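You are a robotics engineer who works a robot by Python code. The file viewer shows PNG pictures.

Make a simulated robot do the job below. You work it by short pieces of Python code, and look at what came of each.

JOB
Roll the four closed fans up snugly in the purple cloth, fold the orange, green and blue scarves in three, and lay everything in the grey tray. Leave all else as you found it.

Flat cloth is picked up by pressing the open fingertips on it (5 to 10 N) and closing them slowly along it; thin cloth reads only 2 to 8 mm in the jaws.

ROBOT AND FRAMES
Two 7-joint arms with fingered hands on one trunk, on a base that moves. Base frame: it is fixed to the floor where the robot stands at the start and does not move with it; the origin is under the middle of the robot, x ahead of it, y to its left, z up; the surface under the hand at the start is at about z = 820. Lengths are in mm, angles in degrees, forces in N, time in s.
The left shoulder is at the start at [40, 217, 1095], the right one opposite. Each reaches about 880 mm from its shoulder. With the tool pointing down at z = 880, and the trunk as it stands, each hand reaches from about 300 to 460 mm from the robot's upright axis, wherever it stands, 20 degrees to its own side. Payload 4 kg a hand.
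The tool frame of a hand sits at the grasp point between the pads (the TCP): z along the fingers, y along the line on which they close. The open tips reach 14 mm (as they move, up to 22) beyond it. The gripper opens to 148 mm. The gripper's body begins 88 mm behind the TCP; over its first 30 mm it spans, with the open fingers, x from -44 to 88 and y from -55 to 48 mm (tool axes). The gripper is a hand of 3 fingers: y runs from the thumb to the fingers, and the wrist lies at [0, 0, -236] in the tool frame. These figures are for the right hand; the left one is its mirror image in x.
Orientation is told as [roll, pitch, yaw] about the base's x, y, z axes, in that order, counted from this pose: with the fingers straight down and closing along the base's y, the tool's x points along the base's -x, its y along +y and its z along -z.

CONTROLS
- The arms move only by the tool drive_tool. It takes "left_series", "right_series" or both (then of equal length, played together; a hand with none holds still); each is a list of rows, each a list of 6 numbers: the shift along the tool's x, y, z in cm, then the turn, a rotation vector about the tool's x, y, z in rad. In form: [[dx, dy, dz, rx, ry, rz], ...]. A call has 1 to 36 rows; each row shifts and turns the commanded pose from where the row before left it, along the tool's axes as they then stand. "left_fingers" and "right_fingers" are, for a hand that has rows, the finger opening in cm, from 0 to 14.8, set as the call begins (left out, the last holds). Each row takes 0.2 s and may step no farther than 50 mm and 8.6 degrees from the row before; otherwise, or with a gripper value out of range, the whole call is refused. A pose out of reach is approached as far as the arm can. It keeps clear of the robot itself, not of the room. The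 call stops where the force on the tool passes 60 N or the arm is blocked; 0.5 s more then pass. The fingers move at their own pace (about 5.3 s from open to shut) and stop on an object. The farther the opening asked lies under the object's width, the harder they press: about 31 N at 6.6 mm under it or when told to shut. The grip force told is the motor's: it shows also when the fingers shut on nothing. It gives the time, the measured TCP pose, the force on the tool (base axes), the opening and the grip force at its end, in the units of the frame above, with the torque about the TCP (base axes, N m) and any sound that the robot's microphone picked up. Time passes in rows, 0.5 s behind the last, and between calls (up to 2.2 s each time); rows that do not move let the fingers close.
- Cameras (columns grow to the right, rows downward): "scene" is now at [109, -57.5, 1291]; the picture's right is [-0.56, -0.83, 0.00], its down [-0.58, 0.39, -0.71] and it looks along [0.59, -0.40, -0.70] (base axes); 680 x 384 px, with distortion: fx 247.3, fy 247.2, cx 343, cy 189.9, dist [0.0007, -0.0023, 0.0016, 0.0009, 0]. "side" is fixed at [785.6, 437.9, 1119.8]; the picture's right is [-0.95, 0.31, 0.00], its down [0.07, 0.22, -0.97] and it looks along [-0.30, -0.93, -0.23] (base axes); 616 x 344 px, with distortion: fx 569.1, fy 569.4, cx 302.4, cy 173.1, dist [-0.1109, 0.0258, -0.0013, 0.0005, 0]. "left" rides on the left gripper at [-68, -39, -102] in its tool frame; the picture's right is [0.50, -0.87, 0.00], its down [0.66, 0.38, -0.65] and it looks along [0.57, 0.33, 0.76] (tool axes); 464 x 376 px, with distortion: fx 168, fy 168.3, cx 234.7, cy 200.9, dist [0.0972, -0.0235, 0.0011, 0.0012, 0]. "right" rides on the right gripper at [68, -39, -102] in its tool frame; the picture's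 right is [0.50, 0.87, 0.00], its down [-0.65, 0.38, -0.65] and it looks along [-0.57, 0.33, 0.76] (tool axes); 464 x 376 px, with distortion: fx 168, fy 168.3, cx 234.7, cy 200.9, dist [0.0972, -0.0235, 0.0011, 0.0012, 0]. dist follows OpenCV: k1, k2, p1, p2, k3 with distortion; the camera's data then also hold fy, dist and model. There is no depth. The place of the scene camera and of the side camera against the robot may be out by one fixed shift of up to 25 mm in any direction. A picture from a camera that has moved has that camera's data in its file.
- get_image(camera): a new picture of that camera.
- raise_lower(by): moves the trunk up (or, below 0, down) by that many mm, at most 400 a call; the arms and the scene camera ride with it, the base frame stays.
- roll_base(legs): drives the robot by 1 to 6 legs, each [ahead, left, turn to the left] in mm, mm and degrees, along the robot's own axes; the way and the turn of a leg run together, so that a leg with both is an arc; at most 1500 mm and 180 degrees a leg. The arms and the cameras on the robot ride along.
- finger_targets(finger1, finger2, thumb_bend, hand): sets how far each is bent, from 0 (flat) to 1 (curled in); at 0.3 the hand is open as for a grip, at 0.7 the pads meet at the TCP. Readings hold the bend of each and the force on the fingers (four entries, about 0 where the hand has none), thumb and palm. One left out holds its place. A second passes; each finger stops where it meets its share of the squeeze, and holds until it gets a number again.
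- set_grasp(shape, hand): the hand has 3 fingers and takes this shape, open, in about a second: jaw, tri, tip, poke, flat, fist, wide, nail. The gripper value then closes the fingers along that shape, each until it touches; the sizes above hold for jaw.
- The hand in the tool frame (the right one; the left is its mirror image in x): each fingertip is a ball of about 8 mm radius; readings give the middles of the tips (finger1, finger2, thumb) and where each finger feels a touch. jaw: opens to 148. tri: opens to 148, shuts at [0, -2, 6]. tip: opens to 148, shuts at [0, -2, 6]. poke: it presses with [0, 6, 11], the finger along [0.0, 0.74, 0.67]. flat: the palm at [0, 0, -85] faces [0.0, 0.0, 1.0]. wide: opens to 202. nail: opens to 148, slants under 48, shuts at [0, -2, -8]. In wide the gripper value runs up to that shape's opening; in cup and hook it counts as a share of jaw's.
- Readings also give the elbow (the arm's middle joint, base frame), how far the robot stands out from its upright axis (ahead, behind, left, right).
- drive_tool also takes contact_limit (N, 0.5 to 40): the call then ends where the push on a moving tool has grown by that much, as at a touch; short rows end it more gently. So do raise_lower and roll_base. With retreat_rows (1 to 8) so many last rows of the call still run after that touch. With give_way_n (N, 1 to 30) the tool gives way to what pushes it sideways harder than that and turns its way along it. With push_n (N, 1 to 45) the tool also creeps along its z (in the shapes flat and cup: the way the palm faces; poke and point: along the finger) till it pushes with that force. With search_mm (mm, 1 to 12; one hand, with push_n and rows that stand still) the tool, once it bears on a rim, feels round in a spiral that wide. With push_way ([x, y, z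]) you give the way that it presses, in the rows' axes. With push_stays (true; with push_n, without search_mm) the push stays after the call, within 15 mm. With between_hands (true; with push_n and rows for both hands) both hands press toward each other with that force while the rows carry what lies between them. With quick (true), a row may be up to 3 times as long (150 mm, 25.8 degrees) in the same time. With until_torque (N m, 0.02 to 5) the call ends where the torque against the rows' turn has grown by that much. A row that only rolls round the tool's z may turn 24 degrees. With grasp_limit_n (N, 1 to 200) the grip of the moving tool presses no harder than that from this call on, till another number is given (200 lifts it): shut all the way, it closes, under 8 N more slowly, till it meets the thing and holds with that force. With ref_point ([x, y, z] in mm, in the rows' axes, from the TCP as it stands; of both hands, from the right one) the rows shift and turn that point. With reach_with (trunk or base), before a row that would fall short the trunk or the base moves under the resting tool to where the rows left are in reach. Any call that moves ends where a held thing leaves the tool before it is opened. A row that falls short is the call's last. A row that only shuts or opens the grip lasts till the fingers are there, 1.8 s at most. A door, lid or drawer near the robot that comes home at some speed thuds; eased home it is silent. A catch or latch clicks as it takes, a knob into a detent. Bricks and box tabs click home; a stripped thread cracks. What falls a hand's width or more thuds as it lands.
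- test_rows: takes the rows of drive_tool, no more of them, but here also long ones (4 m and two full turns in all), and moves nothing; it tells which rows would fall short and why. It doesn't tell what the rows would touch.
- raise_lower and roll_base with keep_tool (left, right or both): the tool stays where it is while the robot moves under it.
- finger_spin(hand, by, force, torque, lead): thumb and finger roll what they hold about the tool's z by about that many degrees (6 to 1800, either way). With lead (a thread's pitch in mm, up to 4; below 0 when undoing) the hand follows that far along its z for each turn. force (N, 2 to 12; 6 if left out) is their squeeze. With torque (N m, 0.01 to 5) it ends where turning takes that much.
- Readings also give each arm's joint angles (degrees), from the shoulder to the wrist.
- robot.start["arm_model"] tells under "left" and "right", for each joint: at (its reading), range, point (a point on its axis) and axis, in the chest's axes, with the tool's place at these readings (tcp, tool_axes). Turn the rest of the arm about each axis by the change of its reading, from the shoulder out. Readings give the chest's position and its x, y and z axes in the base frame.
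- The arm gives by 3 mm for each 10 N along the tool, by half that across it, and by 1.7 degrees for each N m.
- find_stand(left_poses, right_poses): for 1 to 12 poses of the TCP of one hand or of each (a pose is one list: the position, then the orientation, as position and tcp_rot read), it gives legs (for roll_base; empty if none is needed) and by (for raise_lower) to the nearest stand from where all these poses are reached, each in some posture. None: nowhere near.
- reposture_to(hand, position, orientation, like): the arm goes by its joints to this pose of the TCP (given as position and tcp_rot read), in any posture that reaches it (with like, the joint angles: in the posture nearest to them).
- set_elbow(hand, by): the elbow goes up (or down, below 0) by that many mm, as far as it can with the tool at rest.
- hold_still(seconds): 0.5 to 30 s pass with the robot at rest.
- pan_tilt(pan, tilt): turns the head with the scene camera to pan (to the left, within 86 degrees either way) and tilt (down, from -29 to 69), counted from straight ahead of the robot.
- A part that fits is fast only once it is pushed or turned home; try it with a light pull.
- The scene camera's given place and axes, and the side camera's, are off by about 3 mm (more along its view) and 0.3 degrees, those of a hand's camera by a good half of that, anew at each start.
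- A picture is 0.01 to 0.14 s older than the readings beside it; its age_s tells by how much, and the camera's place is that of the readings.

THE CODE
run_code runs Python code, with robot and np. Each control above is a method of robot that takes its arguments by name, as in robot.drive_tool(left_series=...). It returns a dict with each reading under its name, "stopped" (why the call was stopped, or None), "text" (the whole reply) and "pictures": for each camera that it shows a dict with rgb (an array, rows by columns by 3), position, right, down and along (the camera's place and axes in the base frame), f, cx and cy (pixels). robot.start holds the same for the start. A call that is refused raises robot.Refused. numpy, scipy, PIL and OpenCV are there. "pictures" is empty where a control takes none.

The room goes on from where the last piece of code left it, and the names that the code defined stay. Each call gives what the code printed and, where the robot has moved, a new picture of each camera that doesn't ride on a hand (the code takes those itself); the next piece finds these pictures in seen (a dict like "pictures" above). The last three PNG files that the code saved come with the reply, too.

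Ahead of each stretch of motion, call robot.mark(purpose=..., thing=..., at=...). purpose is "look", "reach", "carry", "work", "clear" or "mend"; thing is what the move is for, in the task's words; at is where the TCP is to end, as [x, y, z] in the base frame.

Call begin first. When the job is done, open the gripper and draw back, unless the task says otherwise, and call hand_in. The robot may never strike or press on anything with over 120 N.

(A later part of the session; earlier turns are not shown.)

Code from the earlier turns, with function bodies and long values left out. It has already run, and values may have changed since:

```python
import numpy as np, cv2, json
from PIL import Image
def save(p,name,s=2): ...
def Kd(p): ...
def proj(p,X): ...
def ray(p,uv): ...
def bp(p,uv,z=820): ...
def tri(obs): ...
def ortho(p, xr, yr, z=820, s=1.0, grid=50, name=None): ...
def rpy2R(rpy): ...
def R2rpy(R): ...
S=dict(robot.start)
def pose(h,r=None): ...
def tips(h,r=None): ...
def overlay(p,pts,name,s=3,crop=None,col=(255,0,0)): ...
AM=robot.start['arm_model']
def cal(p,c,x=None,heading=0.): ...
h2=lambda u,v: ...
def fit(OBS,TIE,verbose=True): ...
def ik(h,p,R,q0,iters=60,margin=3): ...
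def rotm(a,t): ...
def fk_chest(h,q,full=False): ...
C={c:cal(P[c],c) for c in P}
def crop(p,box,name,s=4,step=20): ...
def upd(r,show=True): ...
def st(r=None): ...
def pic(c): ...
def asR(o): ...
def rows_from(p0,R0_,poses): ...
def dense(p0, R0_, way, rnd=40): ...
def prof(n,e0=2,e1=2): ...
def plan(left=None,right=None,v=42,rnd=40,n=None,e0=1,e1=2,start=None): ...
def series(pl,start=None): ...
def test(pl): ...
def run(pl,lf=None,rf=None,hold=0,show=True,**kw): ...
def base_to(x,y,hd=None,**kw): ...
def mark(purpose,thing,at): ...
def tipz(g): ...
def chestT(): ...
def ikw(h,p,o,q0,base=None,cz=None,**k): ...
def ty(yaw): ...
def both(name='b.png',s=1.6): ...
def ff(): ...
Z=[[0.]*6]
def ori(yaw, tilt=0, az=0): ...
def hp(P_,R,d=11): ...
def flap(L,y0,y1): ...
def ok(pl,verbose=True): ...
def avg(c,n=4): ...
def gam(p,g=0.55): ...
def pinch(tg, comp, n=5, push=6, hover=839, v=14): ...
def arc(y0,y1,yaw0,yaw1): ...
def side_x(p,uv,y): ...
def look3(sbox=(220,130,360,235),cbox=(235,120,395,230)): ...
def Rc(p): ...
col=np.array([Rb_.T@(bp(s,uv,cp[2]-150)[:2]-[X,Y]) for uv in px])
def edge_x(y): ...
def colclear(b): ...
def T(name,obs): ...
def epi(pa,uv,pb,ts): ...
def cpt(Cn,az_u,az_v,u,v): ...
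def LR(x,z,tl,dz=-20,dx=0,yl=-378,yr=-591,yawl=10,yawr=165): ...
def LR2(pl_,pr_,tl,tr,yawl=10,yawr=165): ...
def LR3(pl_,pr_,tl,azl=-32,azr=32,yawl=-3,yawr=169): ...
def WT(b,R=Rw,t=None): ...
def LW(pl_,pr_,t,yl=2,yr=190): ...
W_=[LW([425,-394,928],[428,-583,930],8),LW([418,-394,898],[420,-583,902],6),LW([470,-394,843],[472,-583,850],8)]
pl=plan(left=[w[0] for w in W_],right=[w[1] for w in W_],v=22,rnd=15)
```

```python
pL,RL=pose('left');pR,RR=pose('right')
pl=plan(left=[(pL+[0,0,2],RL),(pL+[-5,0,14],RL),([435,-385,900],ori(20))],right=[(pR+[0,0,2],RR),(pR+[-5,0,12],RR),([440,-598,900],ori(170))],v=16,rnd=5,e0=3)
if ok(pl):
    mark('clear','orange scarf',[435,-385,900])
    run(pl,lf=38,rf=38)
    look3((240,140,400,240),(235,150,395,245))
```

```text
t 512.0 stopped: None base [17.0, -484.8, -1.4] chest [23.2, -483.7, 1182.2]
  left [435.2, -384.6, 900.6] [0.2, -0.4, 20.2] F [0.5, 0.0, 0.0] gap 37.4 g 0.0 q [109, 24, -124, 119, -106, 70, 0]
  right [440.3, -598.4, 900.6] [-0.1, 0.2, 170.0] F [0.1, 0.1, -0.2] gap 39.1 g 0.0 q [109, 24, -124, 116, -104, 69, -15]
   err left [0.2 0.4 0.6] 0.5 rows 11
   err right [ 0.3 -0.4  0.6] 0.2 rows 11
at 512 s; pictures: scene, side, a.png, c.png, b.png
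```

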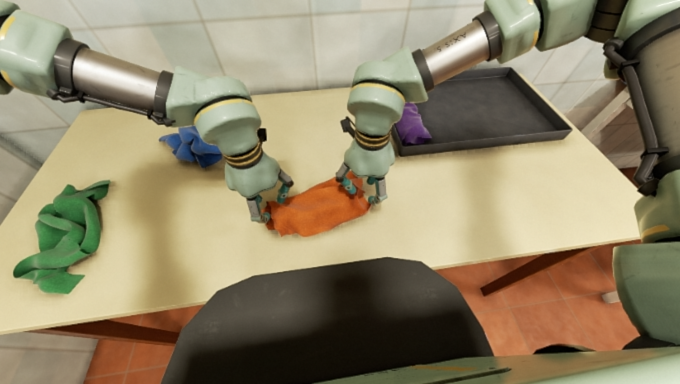

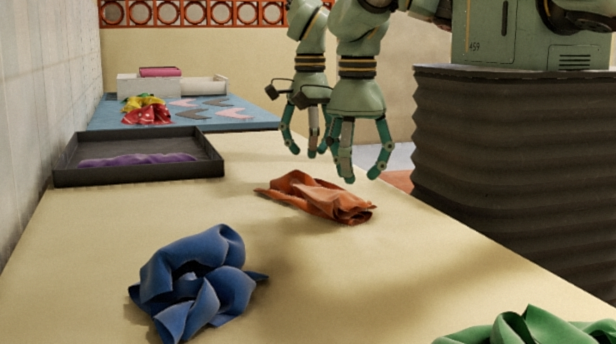

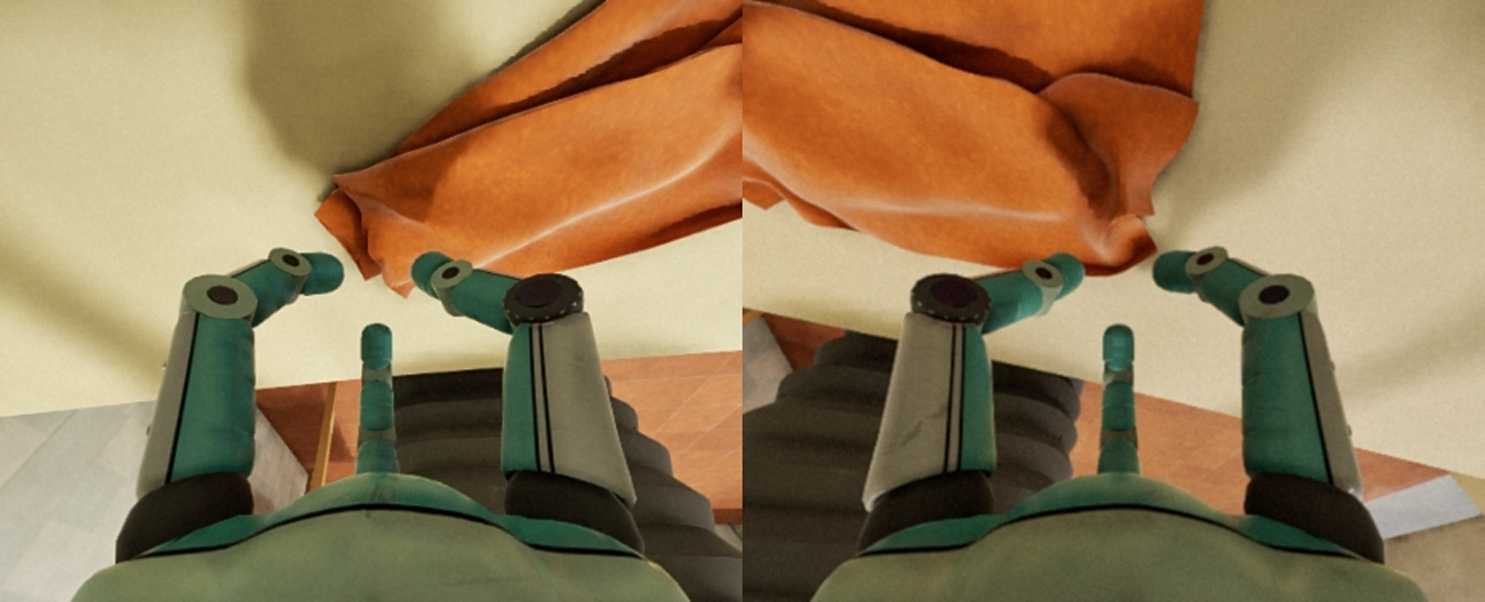

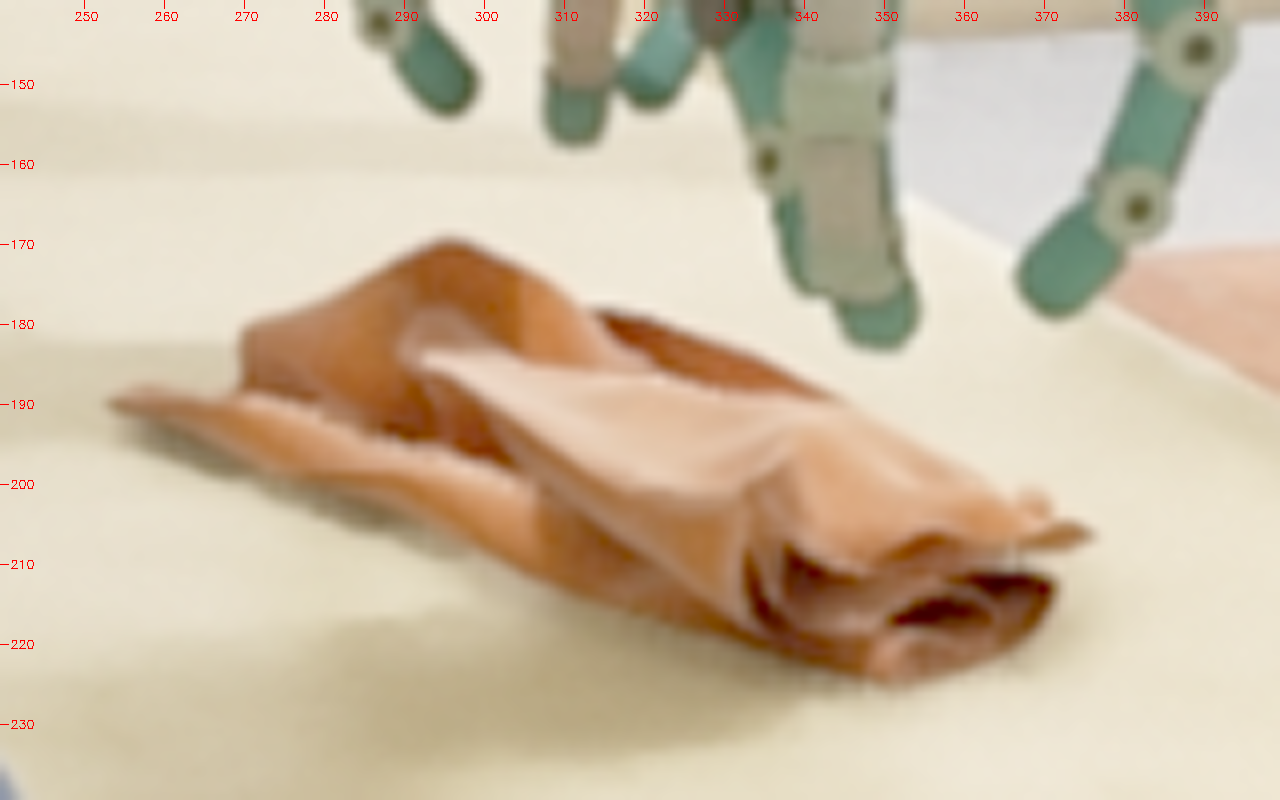

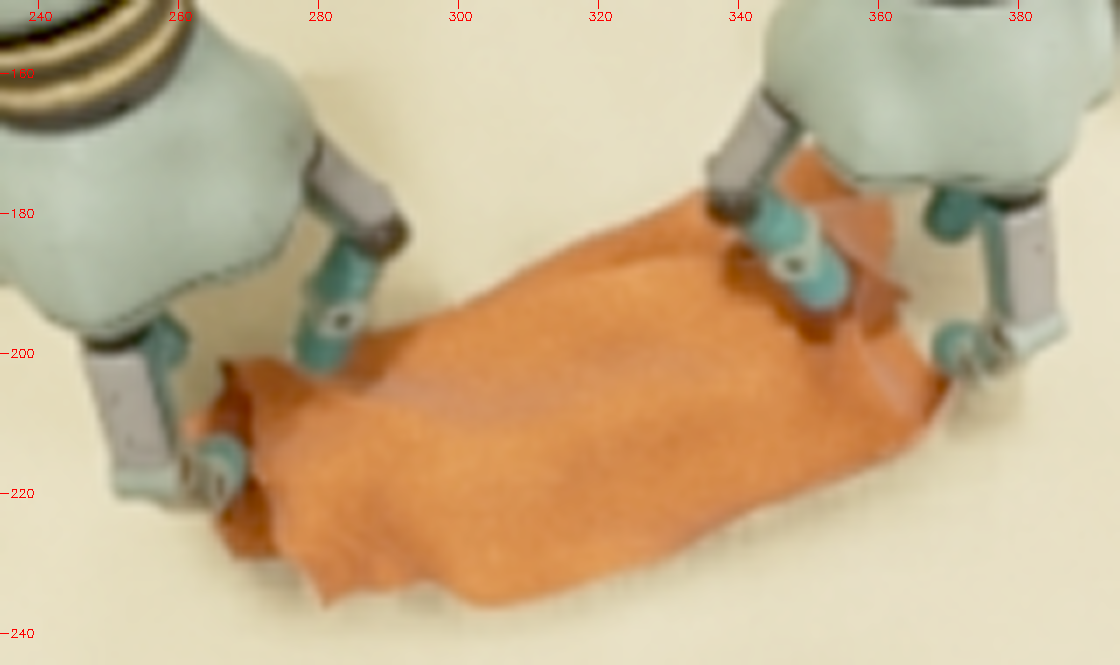

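```python
avg('left',6);avg('right',6);avg('scene',8)
crop(gam(C['left'],0.8),(185,90,330,210),'a.png',s=9,step=10)
crop(gam(C['right'],0.8),(170,80,300,190),'b.png',s=10,step=10)
ims=[ortho(gam(C[c],0.8),(370,560),(-650,-340),z=835,s=3,grid=20) for c in ('left','right','scene')]
Image.fromarray(np.vstack([np.hstack(ims[:2]),np.hstack([ims[2],ims[2]*0])])).save('c.png')
```

```text
at 512 s; pictures: a.png, b.png, c.png
```

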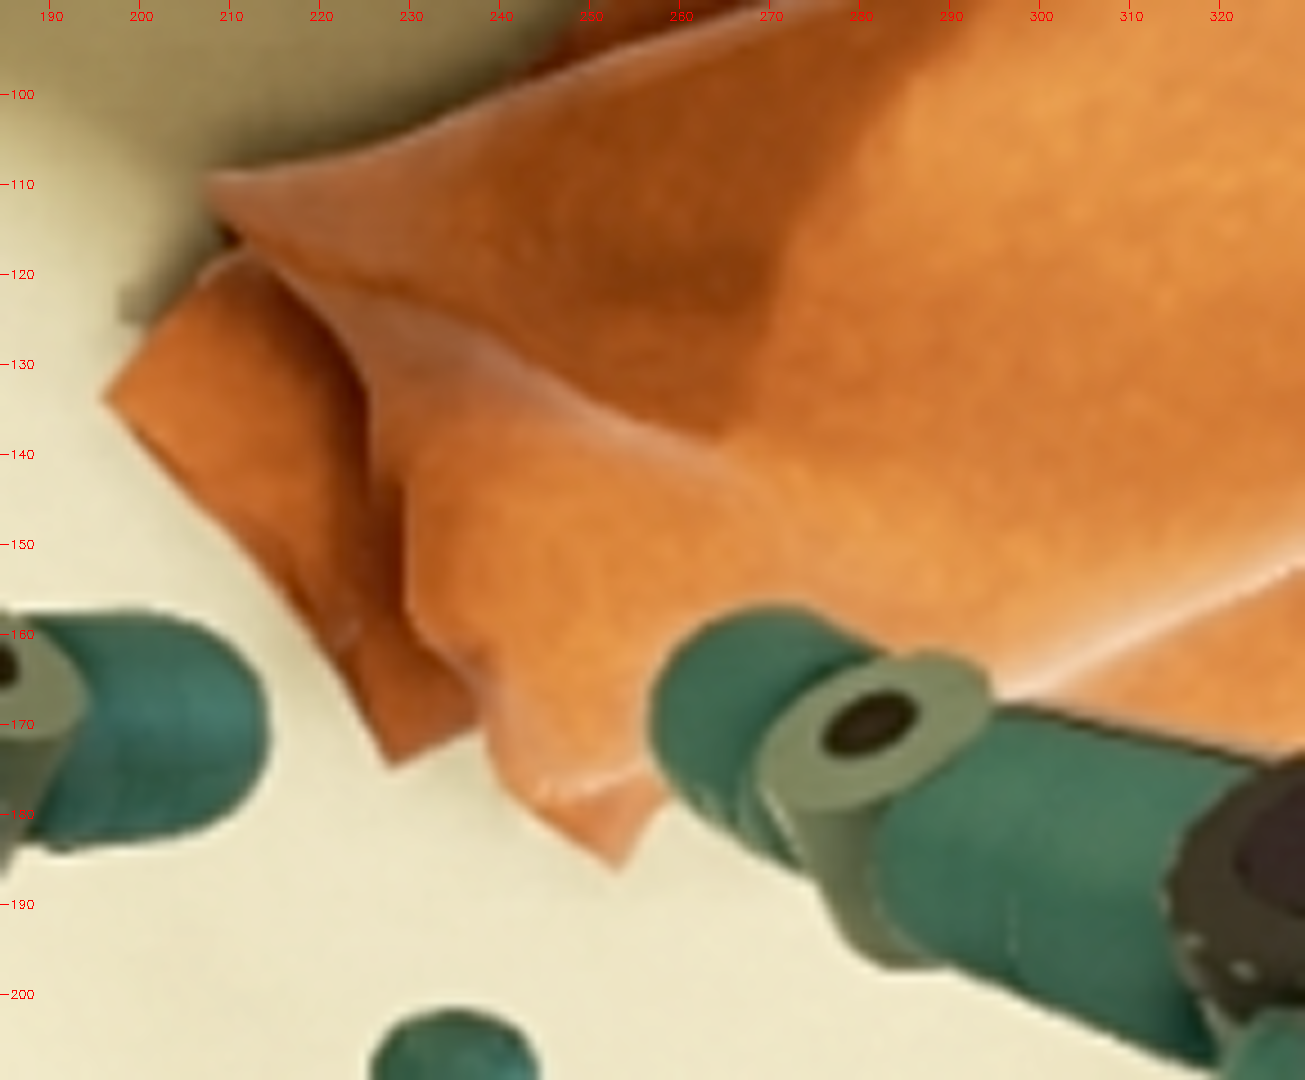

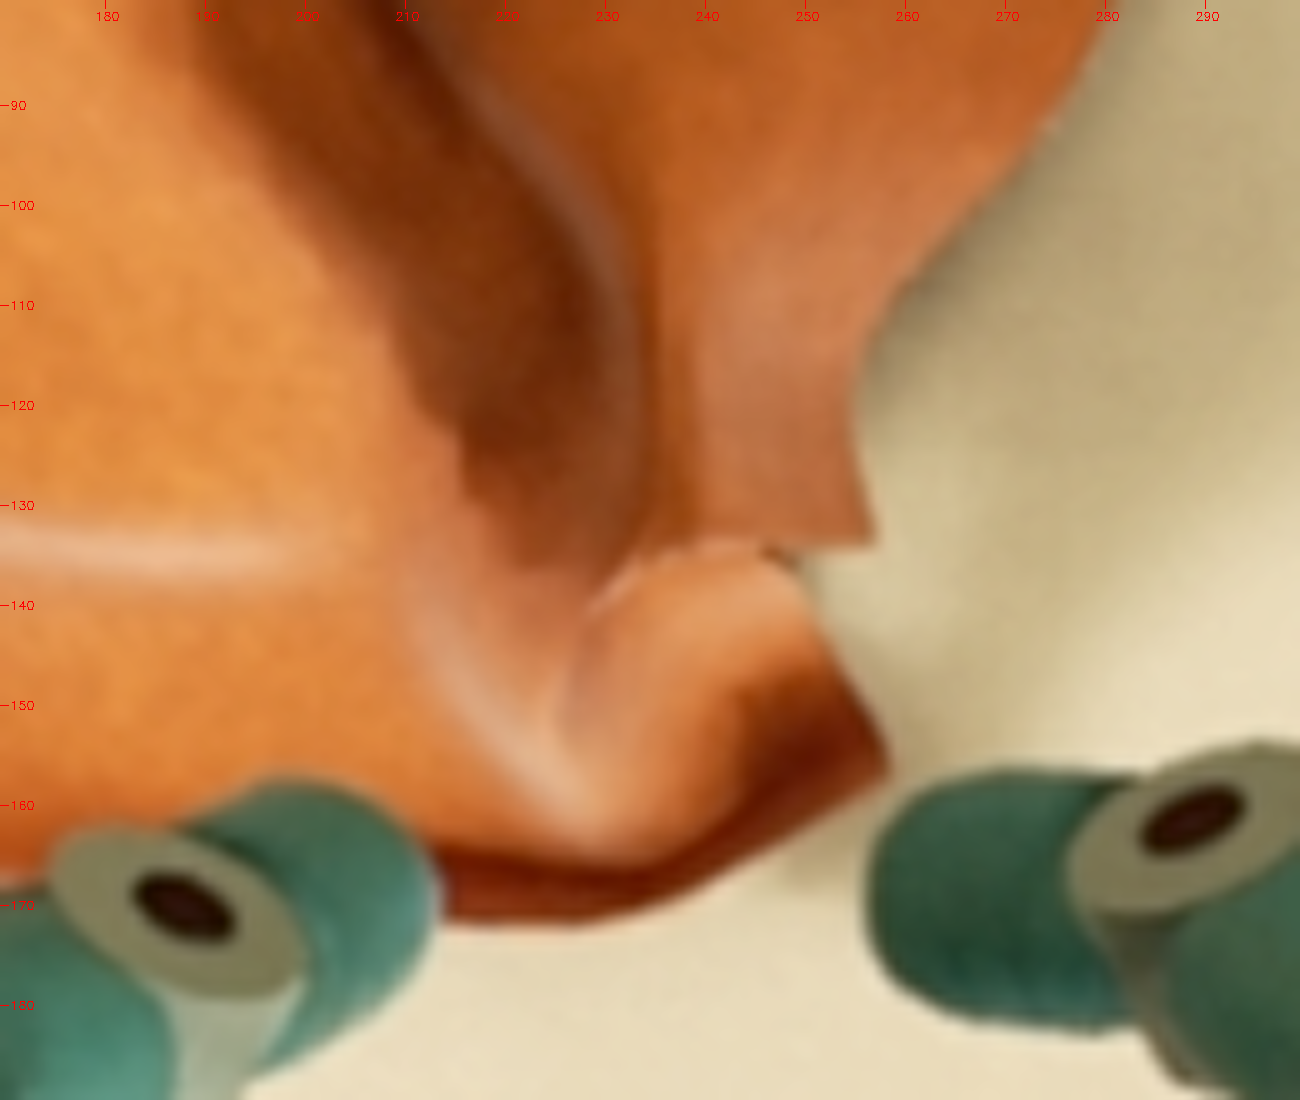

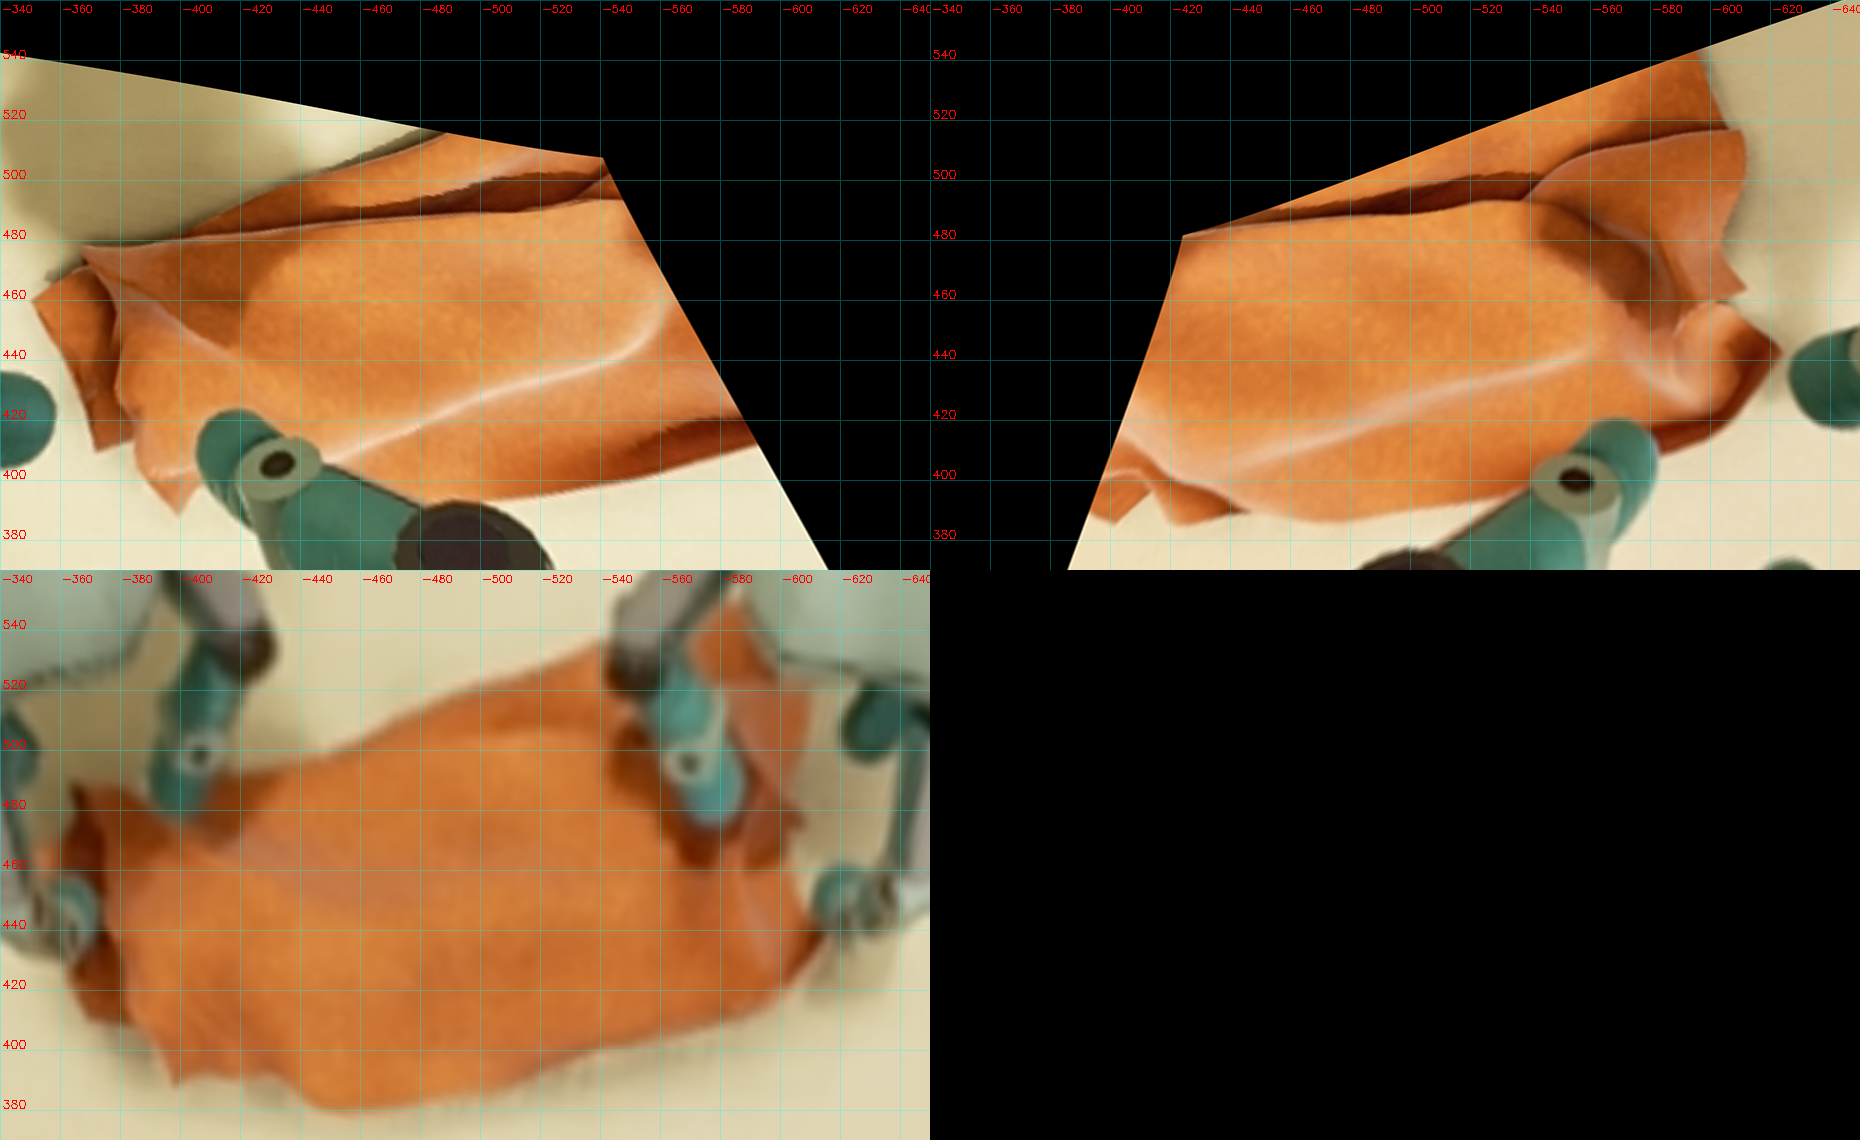

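```python
import subprocess,shutil
print(shutil.which('gcc'),shutil.which('cc'),shutil.which('g++'))
try:
    import numba;print(numba.__version__)
except Exception as e: print(e)
import os;print(os.cpu_count())
print('Lcorner',tri([(C['left'],[253,186.3]),(C['scene'],[280.8,235.8]),(C['side'],[376,206.3])]))
print('Rcorner',tri([(C['right'],[258.3,156.5]),(C['scene'],[370,203.5])]))
print('ruck',tri([(C['right'],[243,133.5]),(C['side'],[295.5,169.3])]))
```

```text
None None None
No module named 'numba'
2
Lcorner (array([ 388.65646694, -398.00844362,  834.0413897 ]), [1.3, 1.4, 1.4])
Rcorner (array([ 442.05594618, -619.33350784,  832.4472441 ]), [4.7, 4.7])
ruck (array([ 467.65199116, -595.14461599,  859.06013522]), [0.5, 0.5])
at 512 s; pictures: none, as the robot has not moved
```

```python
import time
def simz(trajs,L=368.,Lg=18.,mu=0.6,muc=0.4,N=53,dt=4e-4,T0=1.2,snap=(),drag=4.,th=2.5,init=None):
    # trajs: list of arrays (t,x,z,ang) ; ang = direction (deg from +x, ccw up) in which the cloth leaves the hold
    Bn=len(trajs);Lg=np.broadcast_to(np.array(Lg,float),(Bn,));mu=np.broadcast_to(np.array(mu,float),(Bn,))[:,None]
    l=L/(N-1);g=9810.;ks=3.5e6;kb=(Lg**3*g/l**2)[:,None];kc=1.5e6
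    Tend=max(t[-1,0] for t in trajs)+0.8;ts=np.arange(-T0,Tend,dt)
    Hd=np.stack([np.stack([np.interp(ts,t[:,0],t[:,k]) for k in(1,2,3)],-1) for t in trajs],1)
    X=np.zeros((Bn,N),complex)
    for b in range(Bn):
        a0=np.radians(Hd[0,b,2]);an=-np.pi/2+(a0+np.pi/2)*np.exp(-np.arange(N-1)*l/14)
        X[b]=Hd[0,b,0]+1j*Hd[0,b,1]+np.r_[0,np.cumsum(l*np.exp(1j*an))]
    Vv=np.zeros_like(X);anc=X.real.copy();out=[];ii=np.arange(N);bi=np.arange(Bn)[:,None]
    far=np.abs(ii[:,None]-(np.arange(N-1)[None]+.5))>3;si=0;snap=list(snap)
    for s,t in enumerate(ts):
        E=X[:,1:]-X[:,:-1];le=np.abs(E);u=E/le
        f=(ks*(le-l)+300*((Vv[:,1:]-Vv[:,:-1])*u.conj()).real)*u
        F=np.full_like(X,-1j*g);F[:,:-1]+=f;F[:,1:]-=f
        M=kb*np.angle(u[:,1:]*u[:,:-1].conj());nn=1j*u/le
        a=M*nn[:,:-1];b_=M*nn[:,1:]
        F[:,:-2]-=a;F[:,1:-1]+=a+b_;F[:,2:]-=b_
        Nn=np.maximum(0,-kc*X.imag-600*Vv.imag*(X.imag<0))*(X.imag<0)
        ft=np.clip(-3e5*(X.real-anc)-200*Vv.real,-mu*Nn,mu*Nn);d=np.clip(X.real-anc,-mu*Nn/3e5,mu*Nn/3e5);anc=X.real-d
        F+=ft+1j*Nn
        if s%25==0:
            D=X[:,:,None]-X[:,None,:-1];tt=np.clip((D*u.conj()[:,None]).real,0,le[:,None]);dd=np.abs(D-tt*u[:,None]);dd[:,~far]=99;J=dd.argmin(2)
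        uj=u[bi,J];D=X-X[bi,J];tt=np.clip((D*uj.conj()).real/le[bi,J],0,1);D=D-tt*E[bi,J];dd=np.abs(D)+1e-9
        m=dd<th
        if m.any():
            n_=D/dd;vr=Vv-(Vv[bi,J]*(1-tt)+Vv[bi,J+1]*tt);fn=m*np.maximum(0,3e5*(th-dd)-100*(vr*n_.conj()).real)
            vt=(vr*(1j*n_).conj()).real;fc=fn*n_-1j*n_*np.clip(vt*500,-muc*fn,muc*fn)
            F+=fc;np.add.at(F,(bi,J),-fc*(1-tt));np.add.at(F,(bi,J+1),-fc*tt)
        Vv+=dt*(F-(drag if t>-0.2 else 15)*Vv);X=X+dt*Vv
        h=Hd[s];p0=h[:,0]+1j*h[:,1];p1=p0+l*np.exp(1j*np.radians(h[:,2]))
        X[:,0]=p0;X[:,1]=p1;Vv[:,:2]=0
        if si<len(snap) and t>=snap[si]: out.append(X.copy());si+=1
    out.append(X.copy());return out
def mktraj(pts,v=90):
    pts=np.array(pts,float);d=np.r_[0,np.cumsum(np.hypot(*np.diff(pts[:,:2],axis=0).T))]/v
    return np.c_[d,pts]
def drawz(outs,name,x0=-80,x1=220,zt=400,s=1.0):
    ims=[]
    for b in range(outs[0].shape[0]):
        im=np.full((int((zt+20)*s),int((x1-x0)*s),3),255,np.uint8)
        for x in range(-50,x1,50): cv2.line(im,(int((x-x0)*s),0),(int((x-x0)*s),im.shape[0]),(225,225,225),1)
        for k,X in enumerate(outs):
            p=np.c_[(X[b].real-x0)*s,(zt-X[b].imag)*s]
            c=(0,0,0) if k==len(outs)-1 else tuple(int(v) for v in cv2.applyColorMap(np.uint8([[255*k/len(outs)]]),cv2.COLORMAP_JET)[0,0])
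            cv2.polylines(im,[np.int32(p*16)],False,c,1,cv2.LINE_AA,4)
        ims.append(im)
    rows=[np.hstack(ims[i:i+4]+[ims[0]*0]*(4-len(ims[i:i+4]))) for i in range(0,len(ims),4)]
    Image.fromarray(np.vstack(rows)).save(name)
def zstat(X):
    o=[]
    for x in X:
        r=x.real;d=np.sign(np.diff(r));k=[i+1 for i in range(len(d)-1) if d[i]*d[i+1]<0]
        o.append(dict(free=round(r[-1]),folds=[round(r[i]) for i in k[::-1]],hold=round(r[0]),hmax=round(x.imag[4:].max())))
    return o
tr=[]
for (a,za,b,zb) in [(-40,250,130,125),(-60,250,150,125),(-40,230,130,105),(-60,230,150,110)]:
    tr.append(mktraj([(110,365,40),(a,za,35),(b,zb,45),(20,15,25)]))
tr=tr+tr
t0=time.time();o=simz(tr,Lg=[18]*4+[13]*4,snap=np.arange(0,6,0.6));print(time.time()-t0)
for z in zstat(o[-1]): print(z)
drawz(o,'a.png',s=1.3)
```

```text
2.8866240978240967
{'free': 119, 'folds': [2, 125], 'hold': 20, 'hmax': 19}
{'free': 119, 'folds': [9, 133], 'hold': 20, 'hmax': 18}
{'free': 119, 'folds': [-7, 114], 'hold': 20, 'hmax': 18}
{'free': 119, 'folds': [3, 125], 'hold': 20, 'hmax': 18}
{'free': 117, 'folds': [-3, 121], 'hold': 20, 'hmax': 14}
{'free': 117, 'folds': [4, 131], 'hold': 20, 'hmax': 12}
{'free': 117, 'folds': [-15, 112], 'hold': 20, 'hmax': 13}
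{'free': 117, 'folds': [-2, 123], 'hold': 20, 'hmax': 14}
at 512 s; pictures: a.png
```

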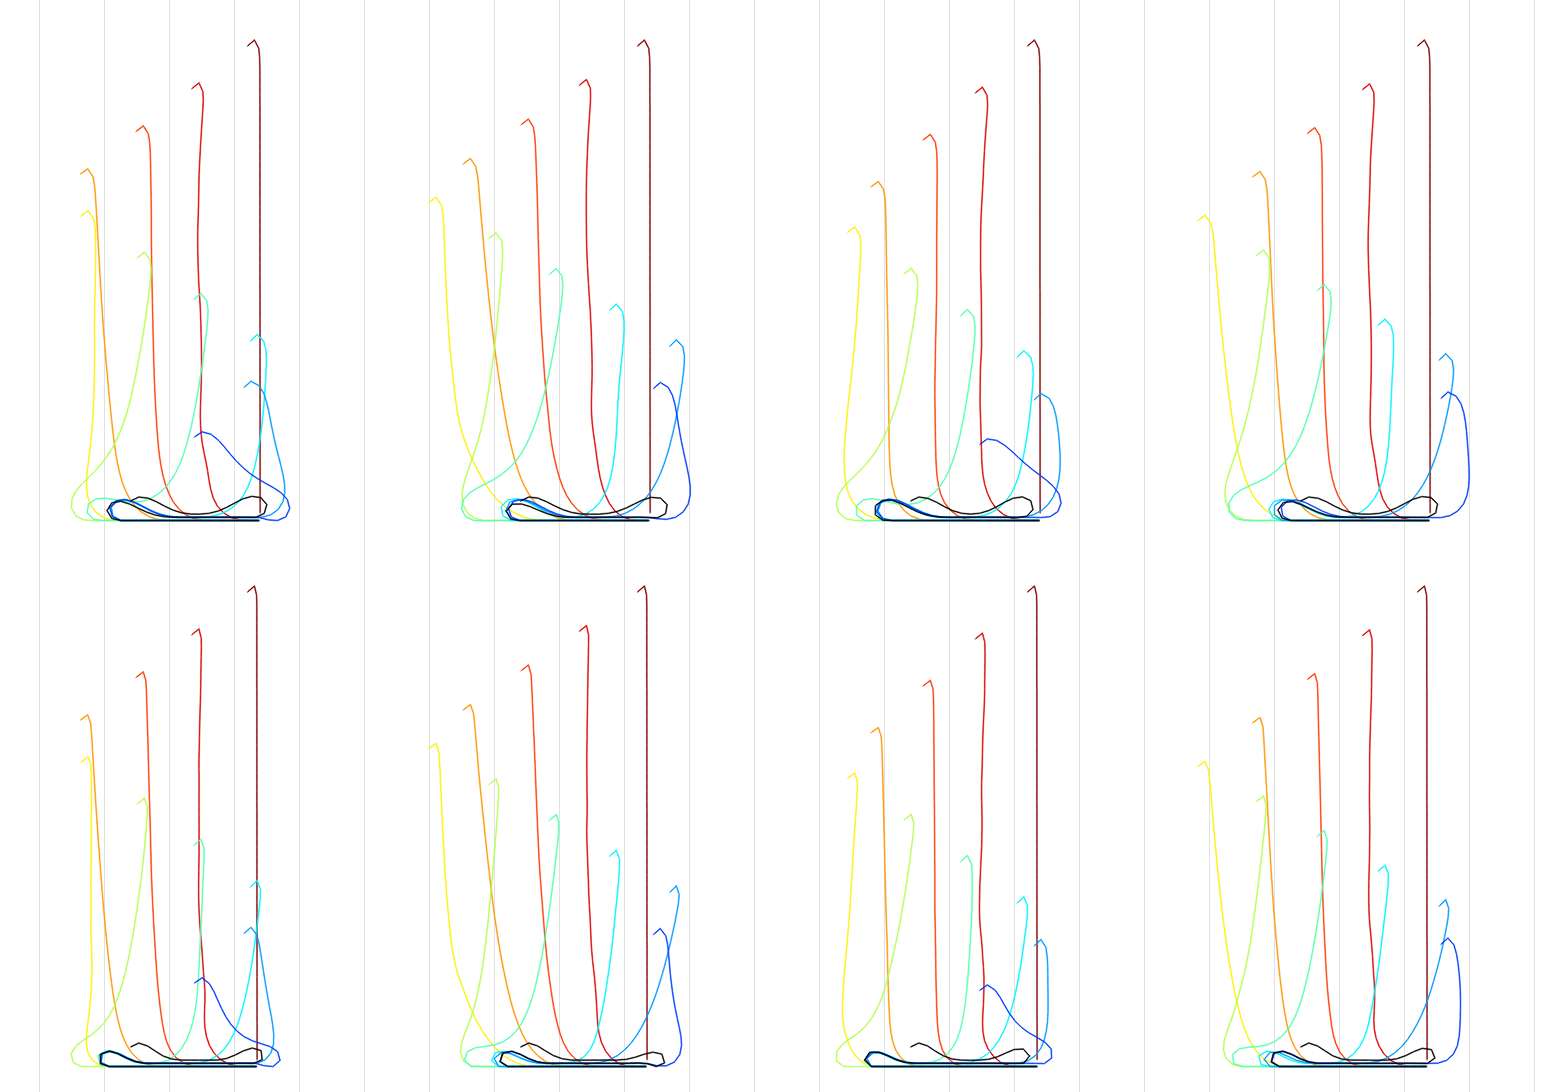

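```python
cl=np.array([408,-412.]);cr=np.array([437,-591.]);Rl=ori(15);Rr=ori(117)
pl=plan(left=[([*cl,872],Rl),([*cl,842],Rl)],right=[([*cr,872],Rr),([*cr,842],Rr)],v=42,rnd=10,e1=3)
if ok(pl):
    mark('reach','orange scarf',[*cl,837])
    run(pl,show=False)
    upd(robot.drive_tool(left_series=Z*4,right_series=Z*4,push_n=6),show=False);print(S['left_position'],S['left_ft_force'],S['right_position'],S['right_ft_force'])
    upd(robot.drive_tool(left_series=Z*8,right_series=Z*8,left_fingers=0,right_fingers=0,push_n=6,grasp_limit_n=30))
    pl=plan(left=[([410,-410,865],Rl),([425,-400,940],ori(5))],right=[([435,-591,865],Rr),([430,-592,940],ori(85))],v=30)
    if ok(pl):
        mark('carry','orange scarf',[425,-400,940])
        run(pl)
        look3((240,100,400,240),(235,130,395,245))
```

```text
[407.3, -411.8, 838.6] [0.3, 0.4, 1.9] [437.3, -590.8, 836.6] [1.1, -0.9, 6.1]
t 519.6 stopped: None base [17.0, -484.9, -1.4] chest [22.3, -484.0, 1183.4]
  left [408.0, -413.7, 837.6] [-0.4, -0.2, 14.9] F [0.8, -3.2, 6.0] gap 0.0 g 30.3 q [100, 19, -126, 119, -116, 66, 8]
  right [437.2, -589.8, 837.6] [-0.1, -0.3, 117.0] F [1.6, 1.5, 5.2] gap 0.0 g 30.1 q [98, 23, -122, 113, -115, 71, 41]
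t 521.8 stopped: None base [17.0, -484.9, -1.4] chest [22.9, -483.8, 1183.3]
  left [425.6, -402.6, 937.2] [-0.5, 0.3, 4.7] F [-3.3, -12.4, 2.5] gap 0.0 g 30.0 q [113, 23, -121, 120, -101, 72, -16]
  right [429.6, -589.2, 937.7] [-0.1, -0.3, 85.4] F [0.2, 11.3, -1.6] gap 0.0 g 29.7 q [106, 27, -113, 119, -108, 82, 67]
   err left [ 0.6 -2.6 -2.8] 0.7 rows 8
   err right [-0.4  2.8 -2.3] 0.5 rows 8
at 524 s; pictures: scene, side, a.png, c.png, b.png
```

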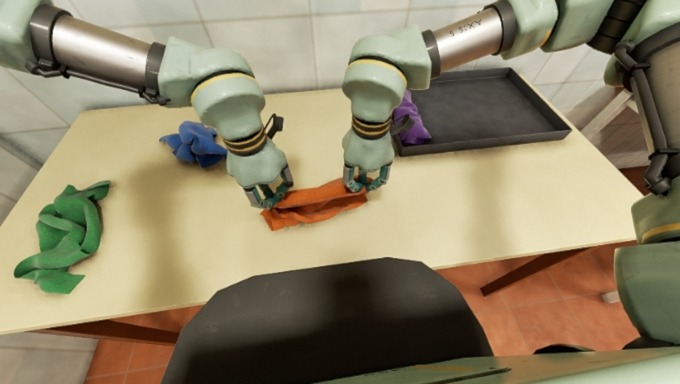

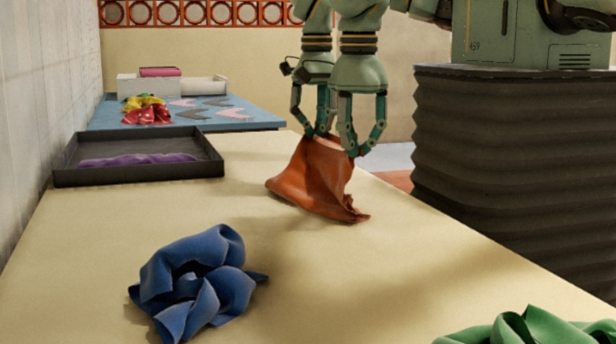

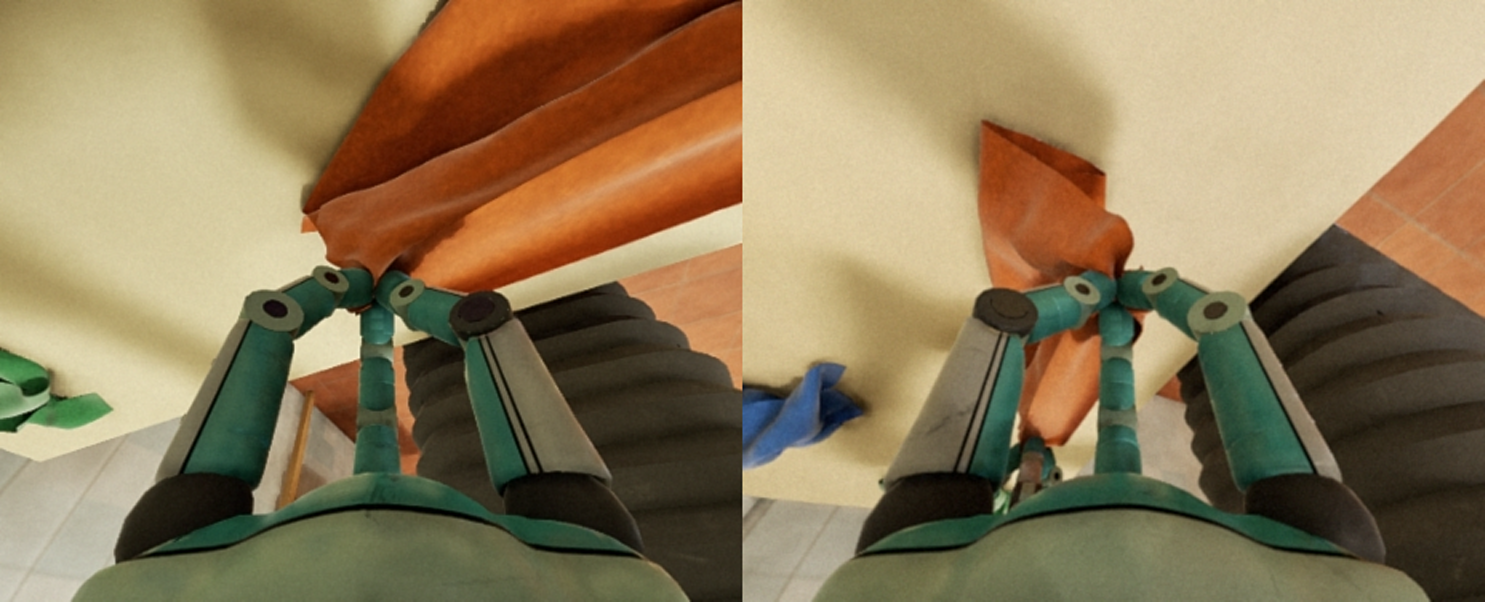

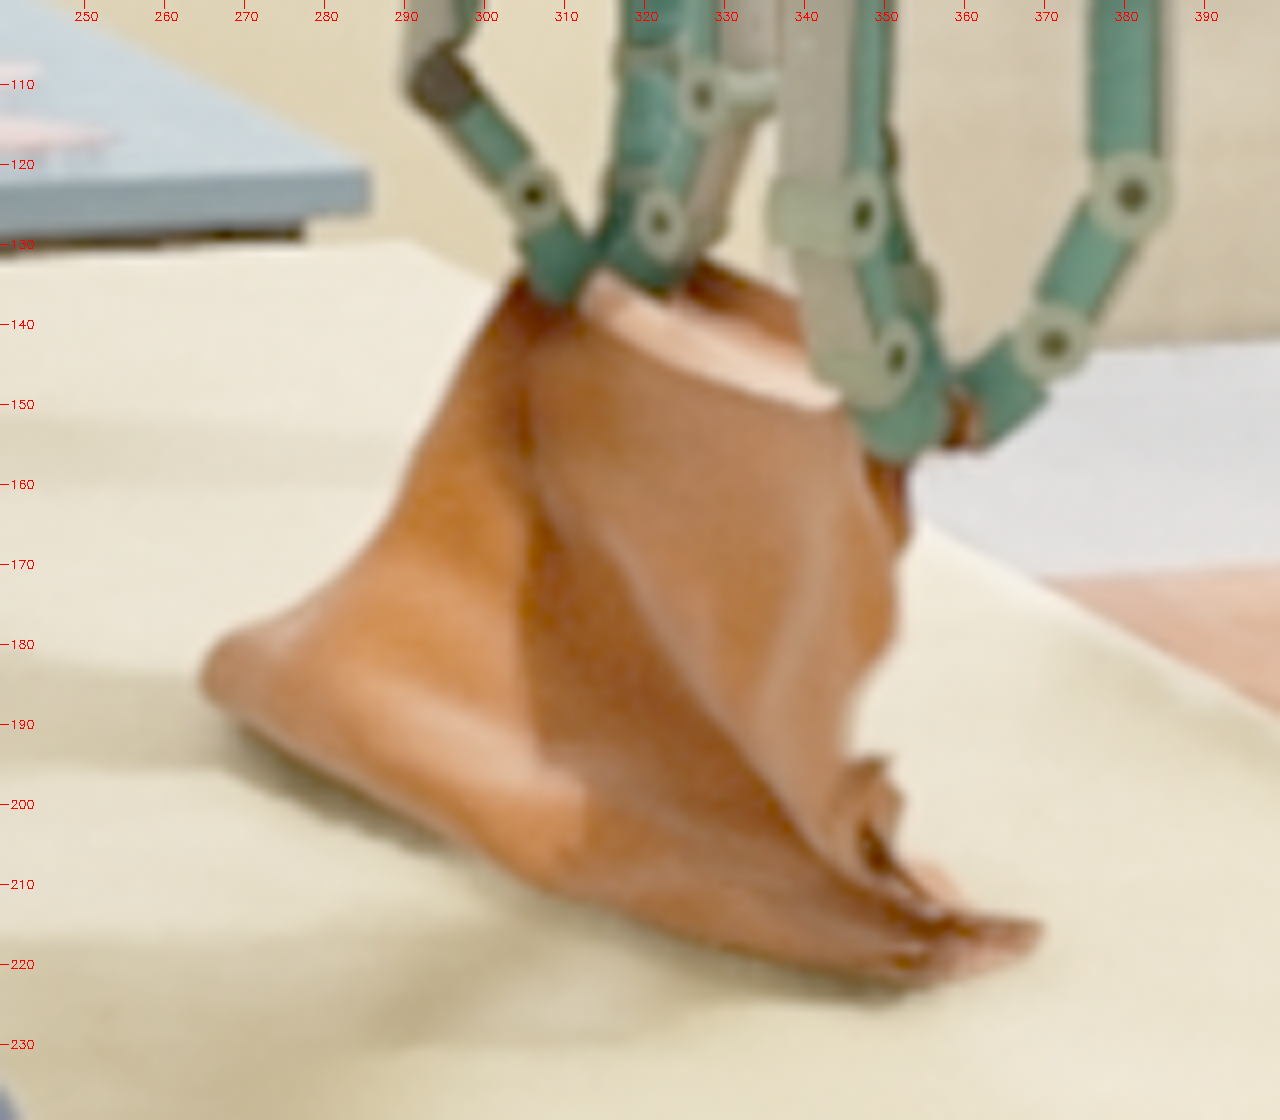

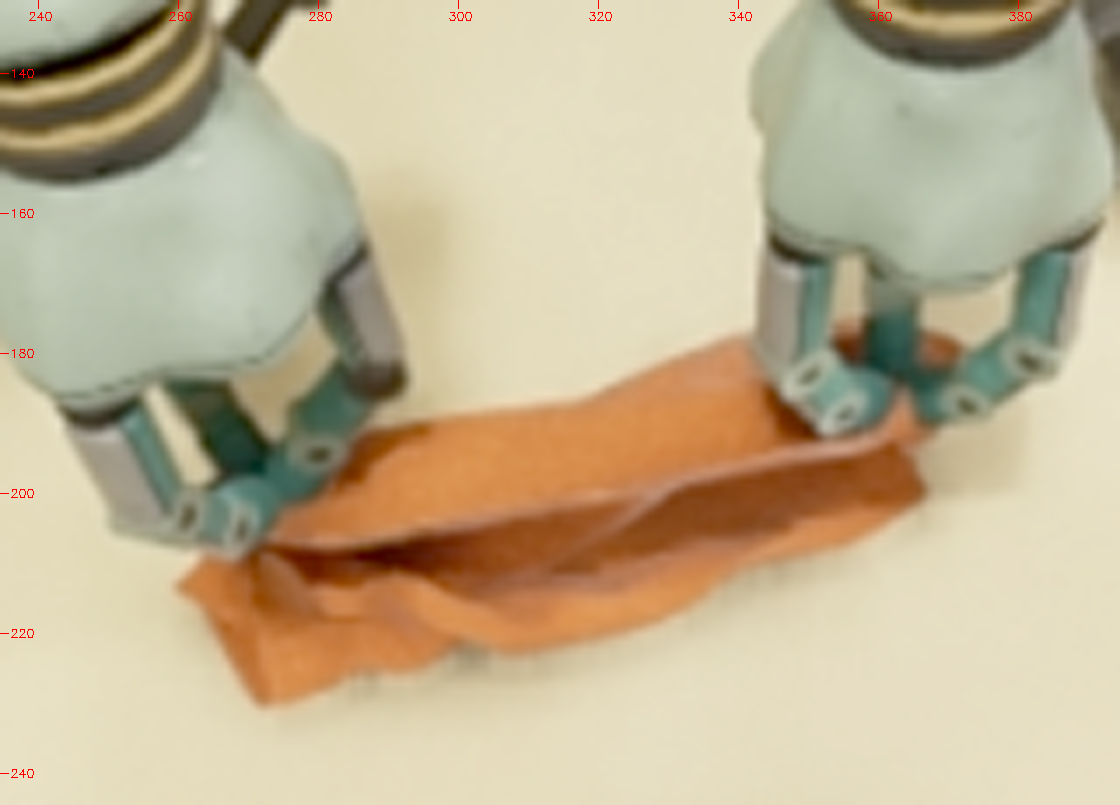

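```python
def LW(x,z,t,yc=-495,d=178,yl=5,yr=85,dz=0,dx=0): return LR2([x+dx,yc+d/2,z+dz],[x-dx,yc-d/2,z-dz],t,t,yl,yr)
def planW(W_,**k): return plan(left=[w[0] for w in W_],right=[w[1] for w in W_],**k)
W_=[LW(440,960,3),LW(500,1100,20),LW(640,1265,38)]
pl=planW(W_,v=36)
print(test(pl))
if ok(pl):
    mark('carry','orange scarf',W_[-1][0][0])
    run(pl)
    both('a.png')
    crop(gam(avg('side',3),0.6),(130,0,330,240),'c.png',s=5,step=10)
    save(gam(avg('scene',3),0.7),'b.png',2)
```

```text
every row is in reach
left fingertips at the last pose, as now bent (base frame): [[644.0, -400.0, 1275.0], [631.0, -402.0, 1265.0], [637.0, -414.0, 1270.0]]
right fingertips at the last pose, as now bent (base frame): [[632.0, -592.0, 1268.0], [634.0, -576.0, 1268.0], [644.0, -586.0, 1277.0]]
t 528.2 stopped: None base [17.0, -484.9, -1.4] chest [23.0, -483.8, 1183.4]
  left [633.1, -405.8, 1275.0] [-2.8, -37.4, 5.7] F [-0.9, -3.0, -0.3] gap 0.0 g 30.0 q [139, 17, -117, 83, -100, 83, -48]
  right [632.3, -584.7, 1275.1] [-37.7, -2.4, 85.8] F [0.3, 4.1, -0.8] gap 0.0 g 29.6 q [134, 19, -108, 83, -108, 89, 39]
   err left [ 1.1  0.2 -0.2] 1.0 rows 13
   err right [ 0.3 -0.7 -0.1] 0.7 rows 13
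at 530 s; pictures: scene, side, a.png, c.png, b.png
```

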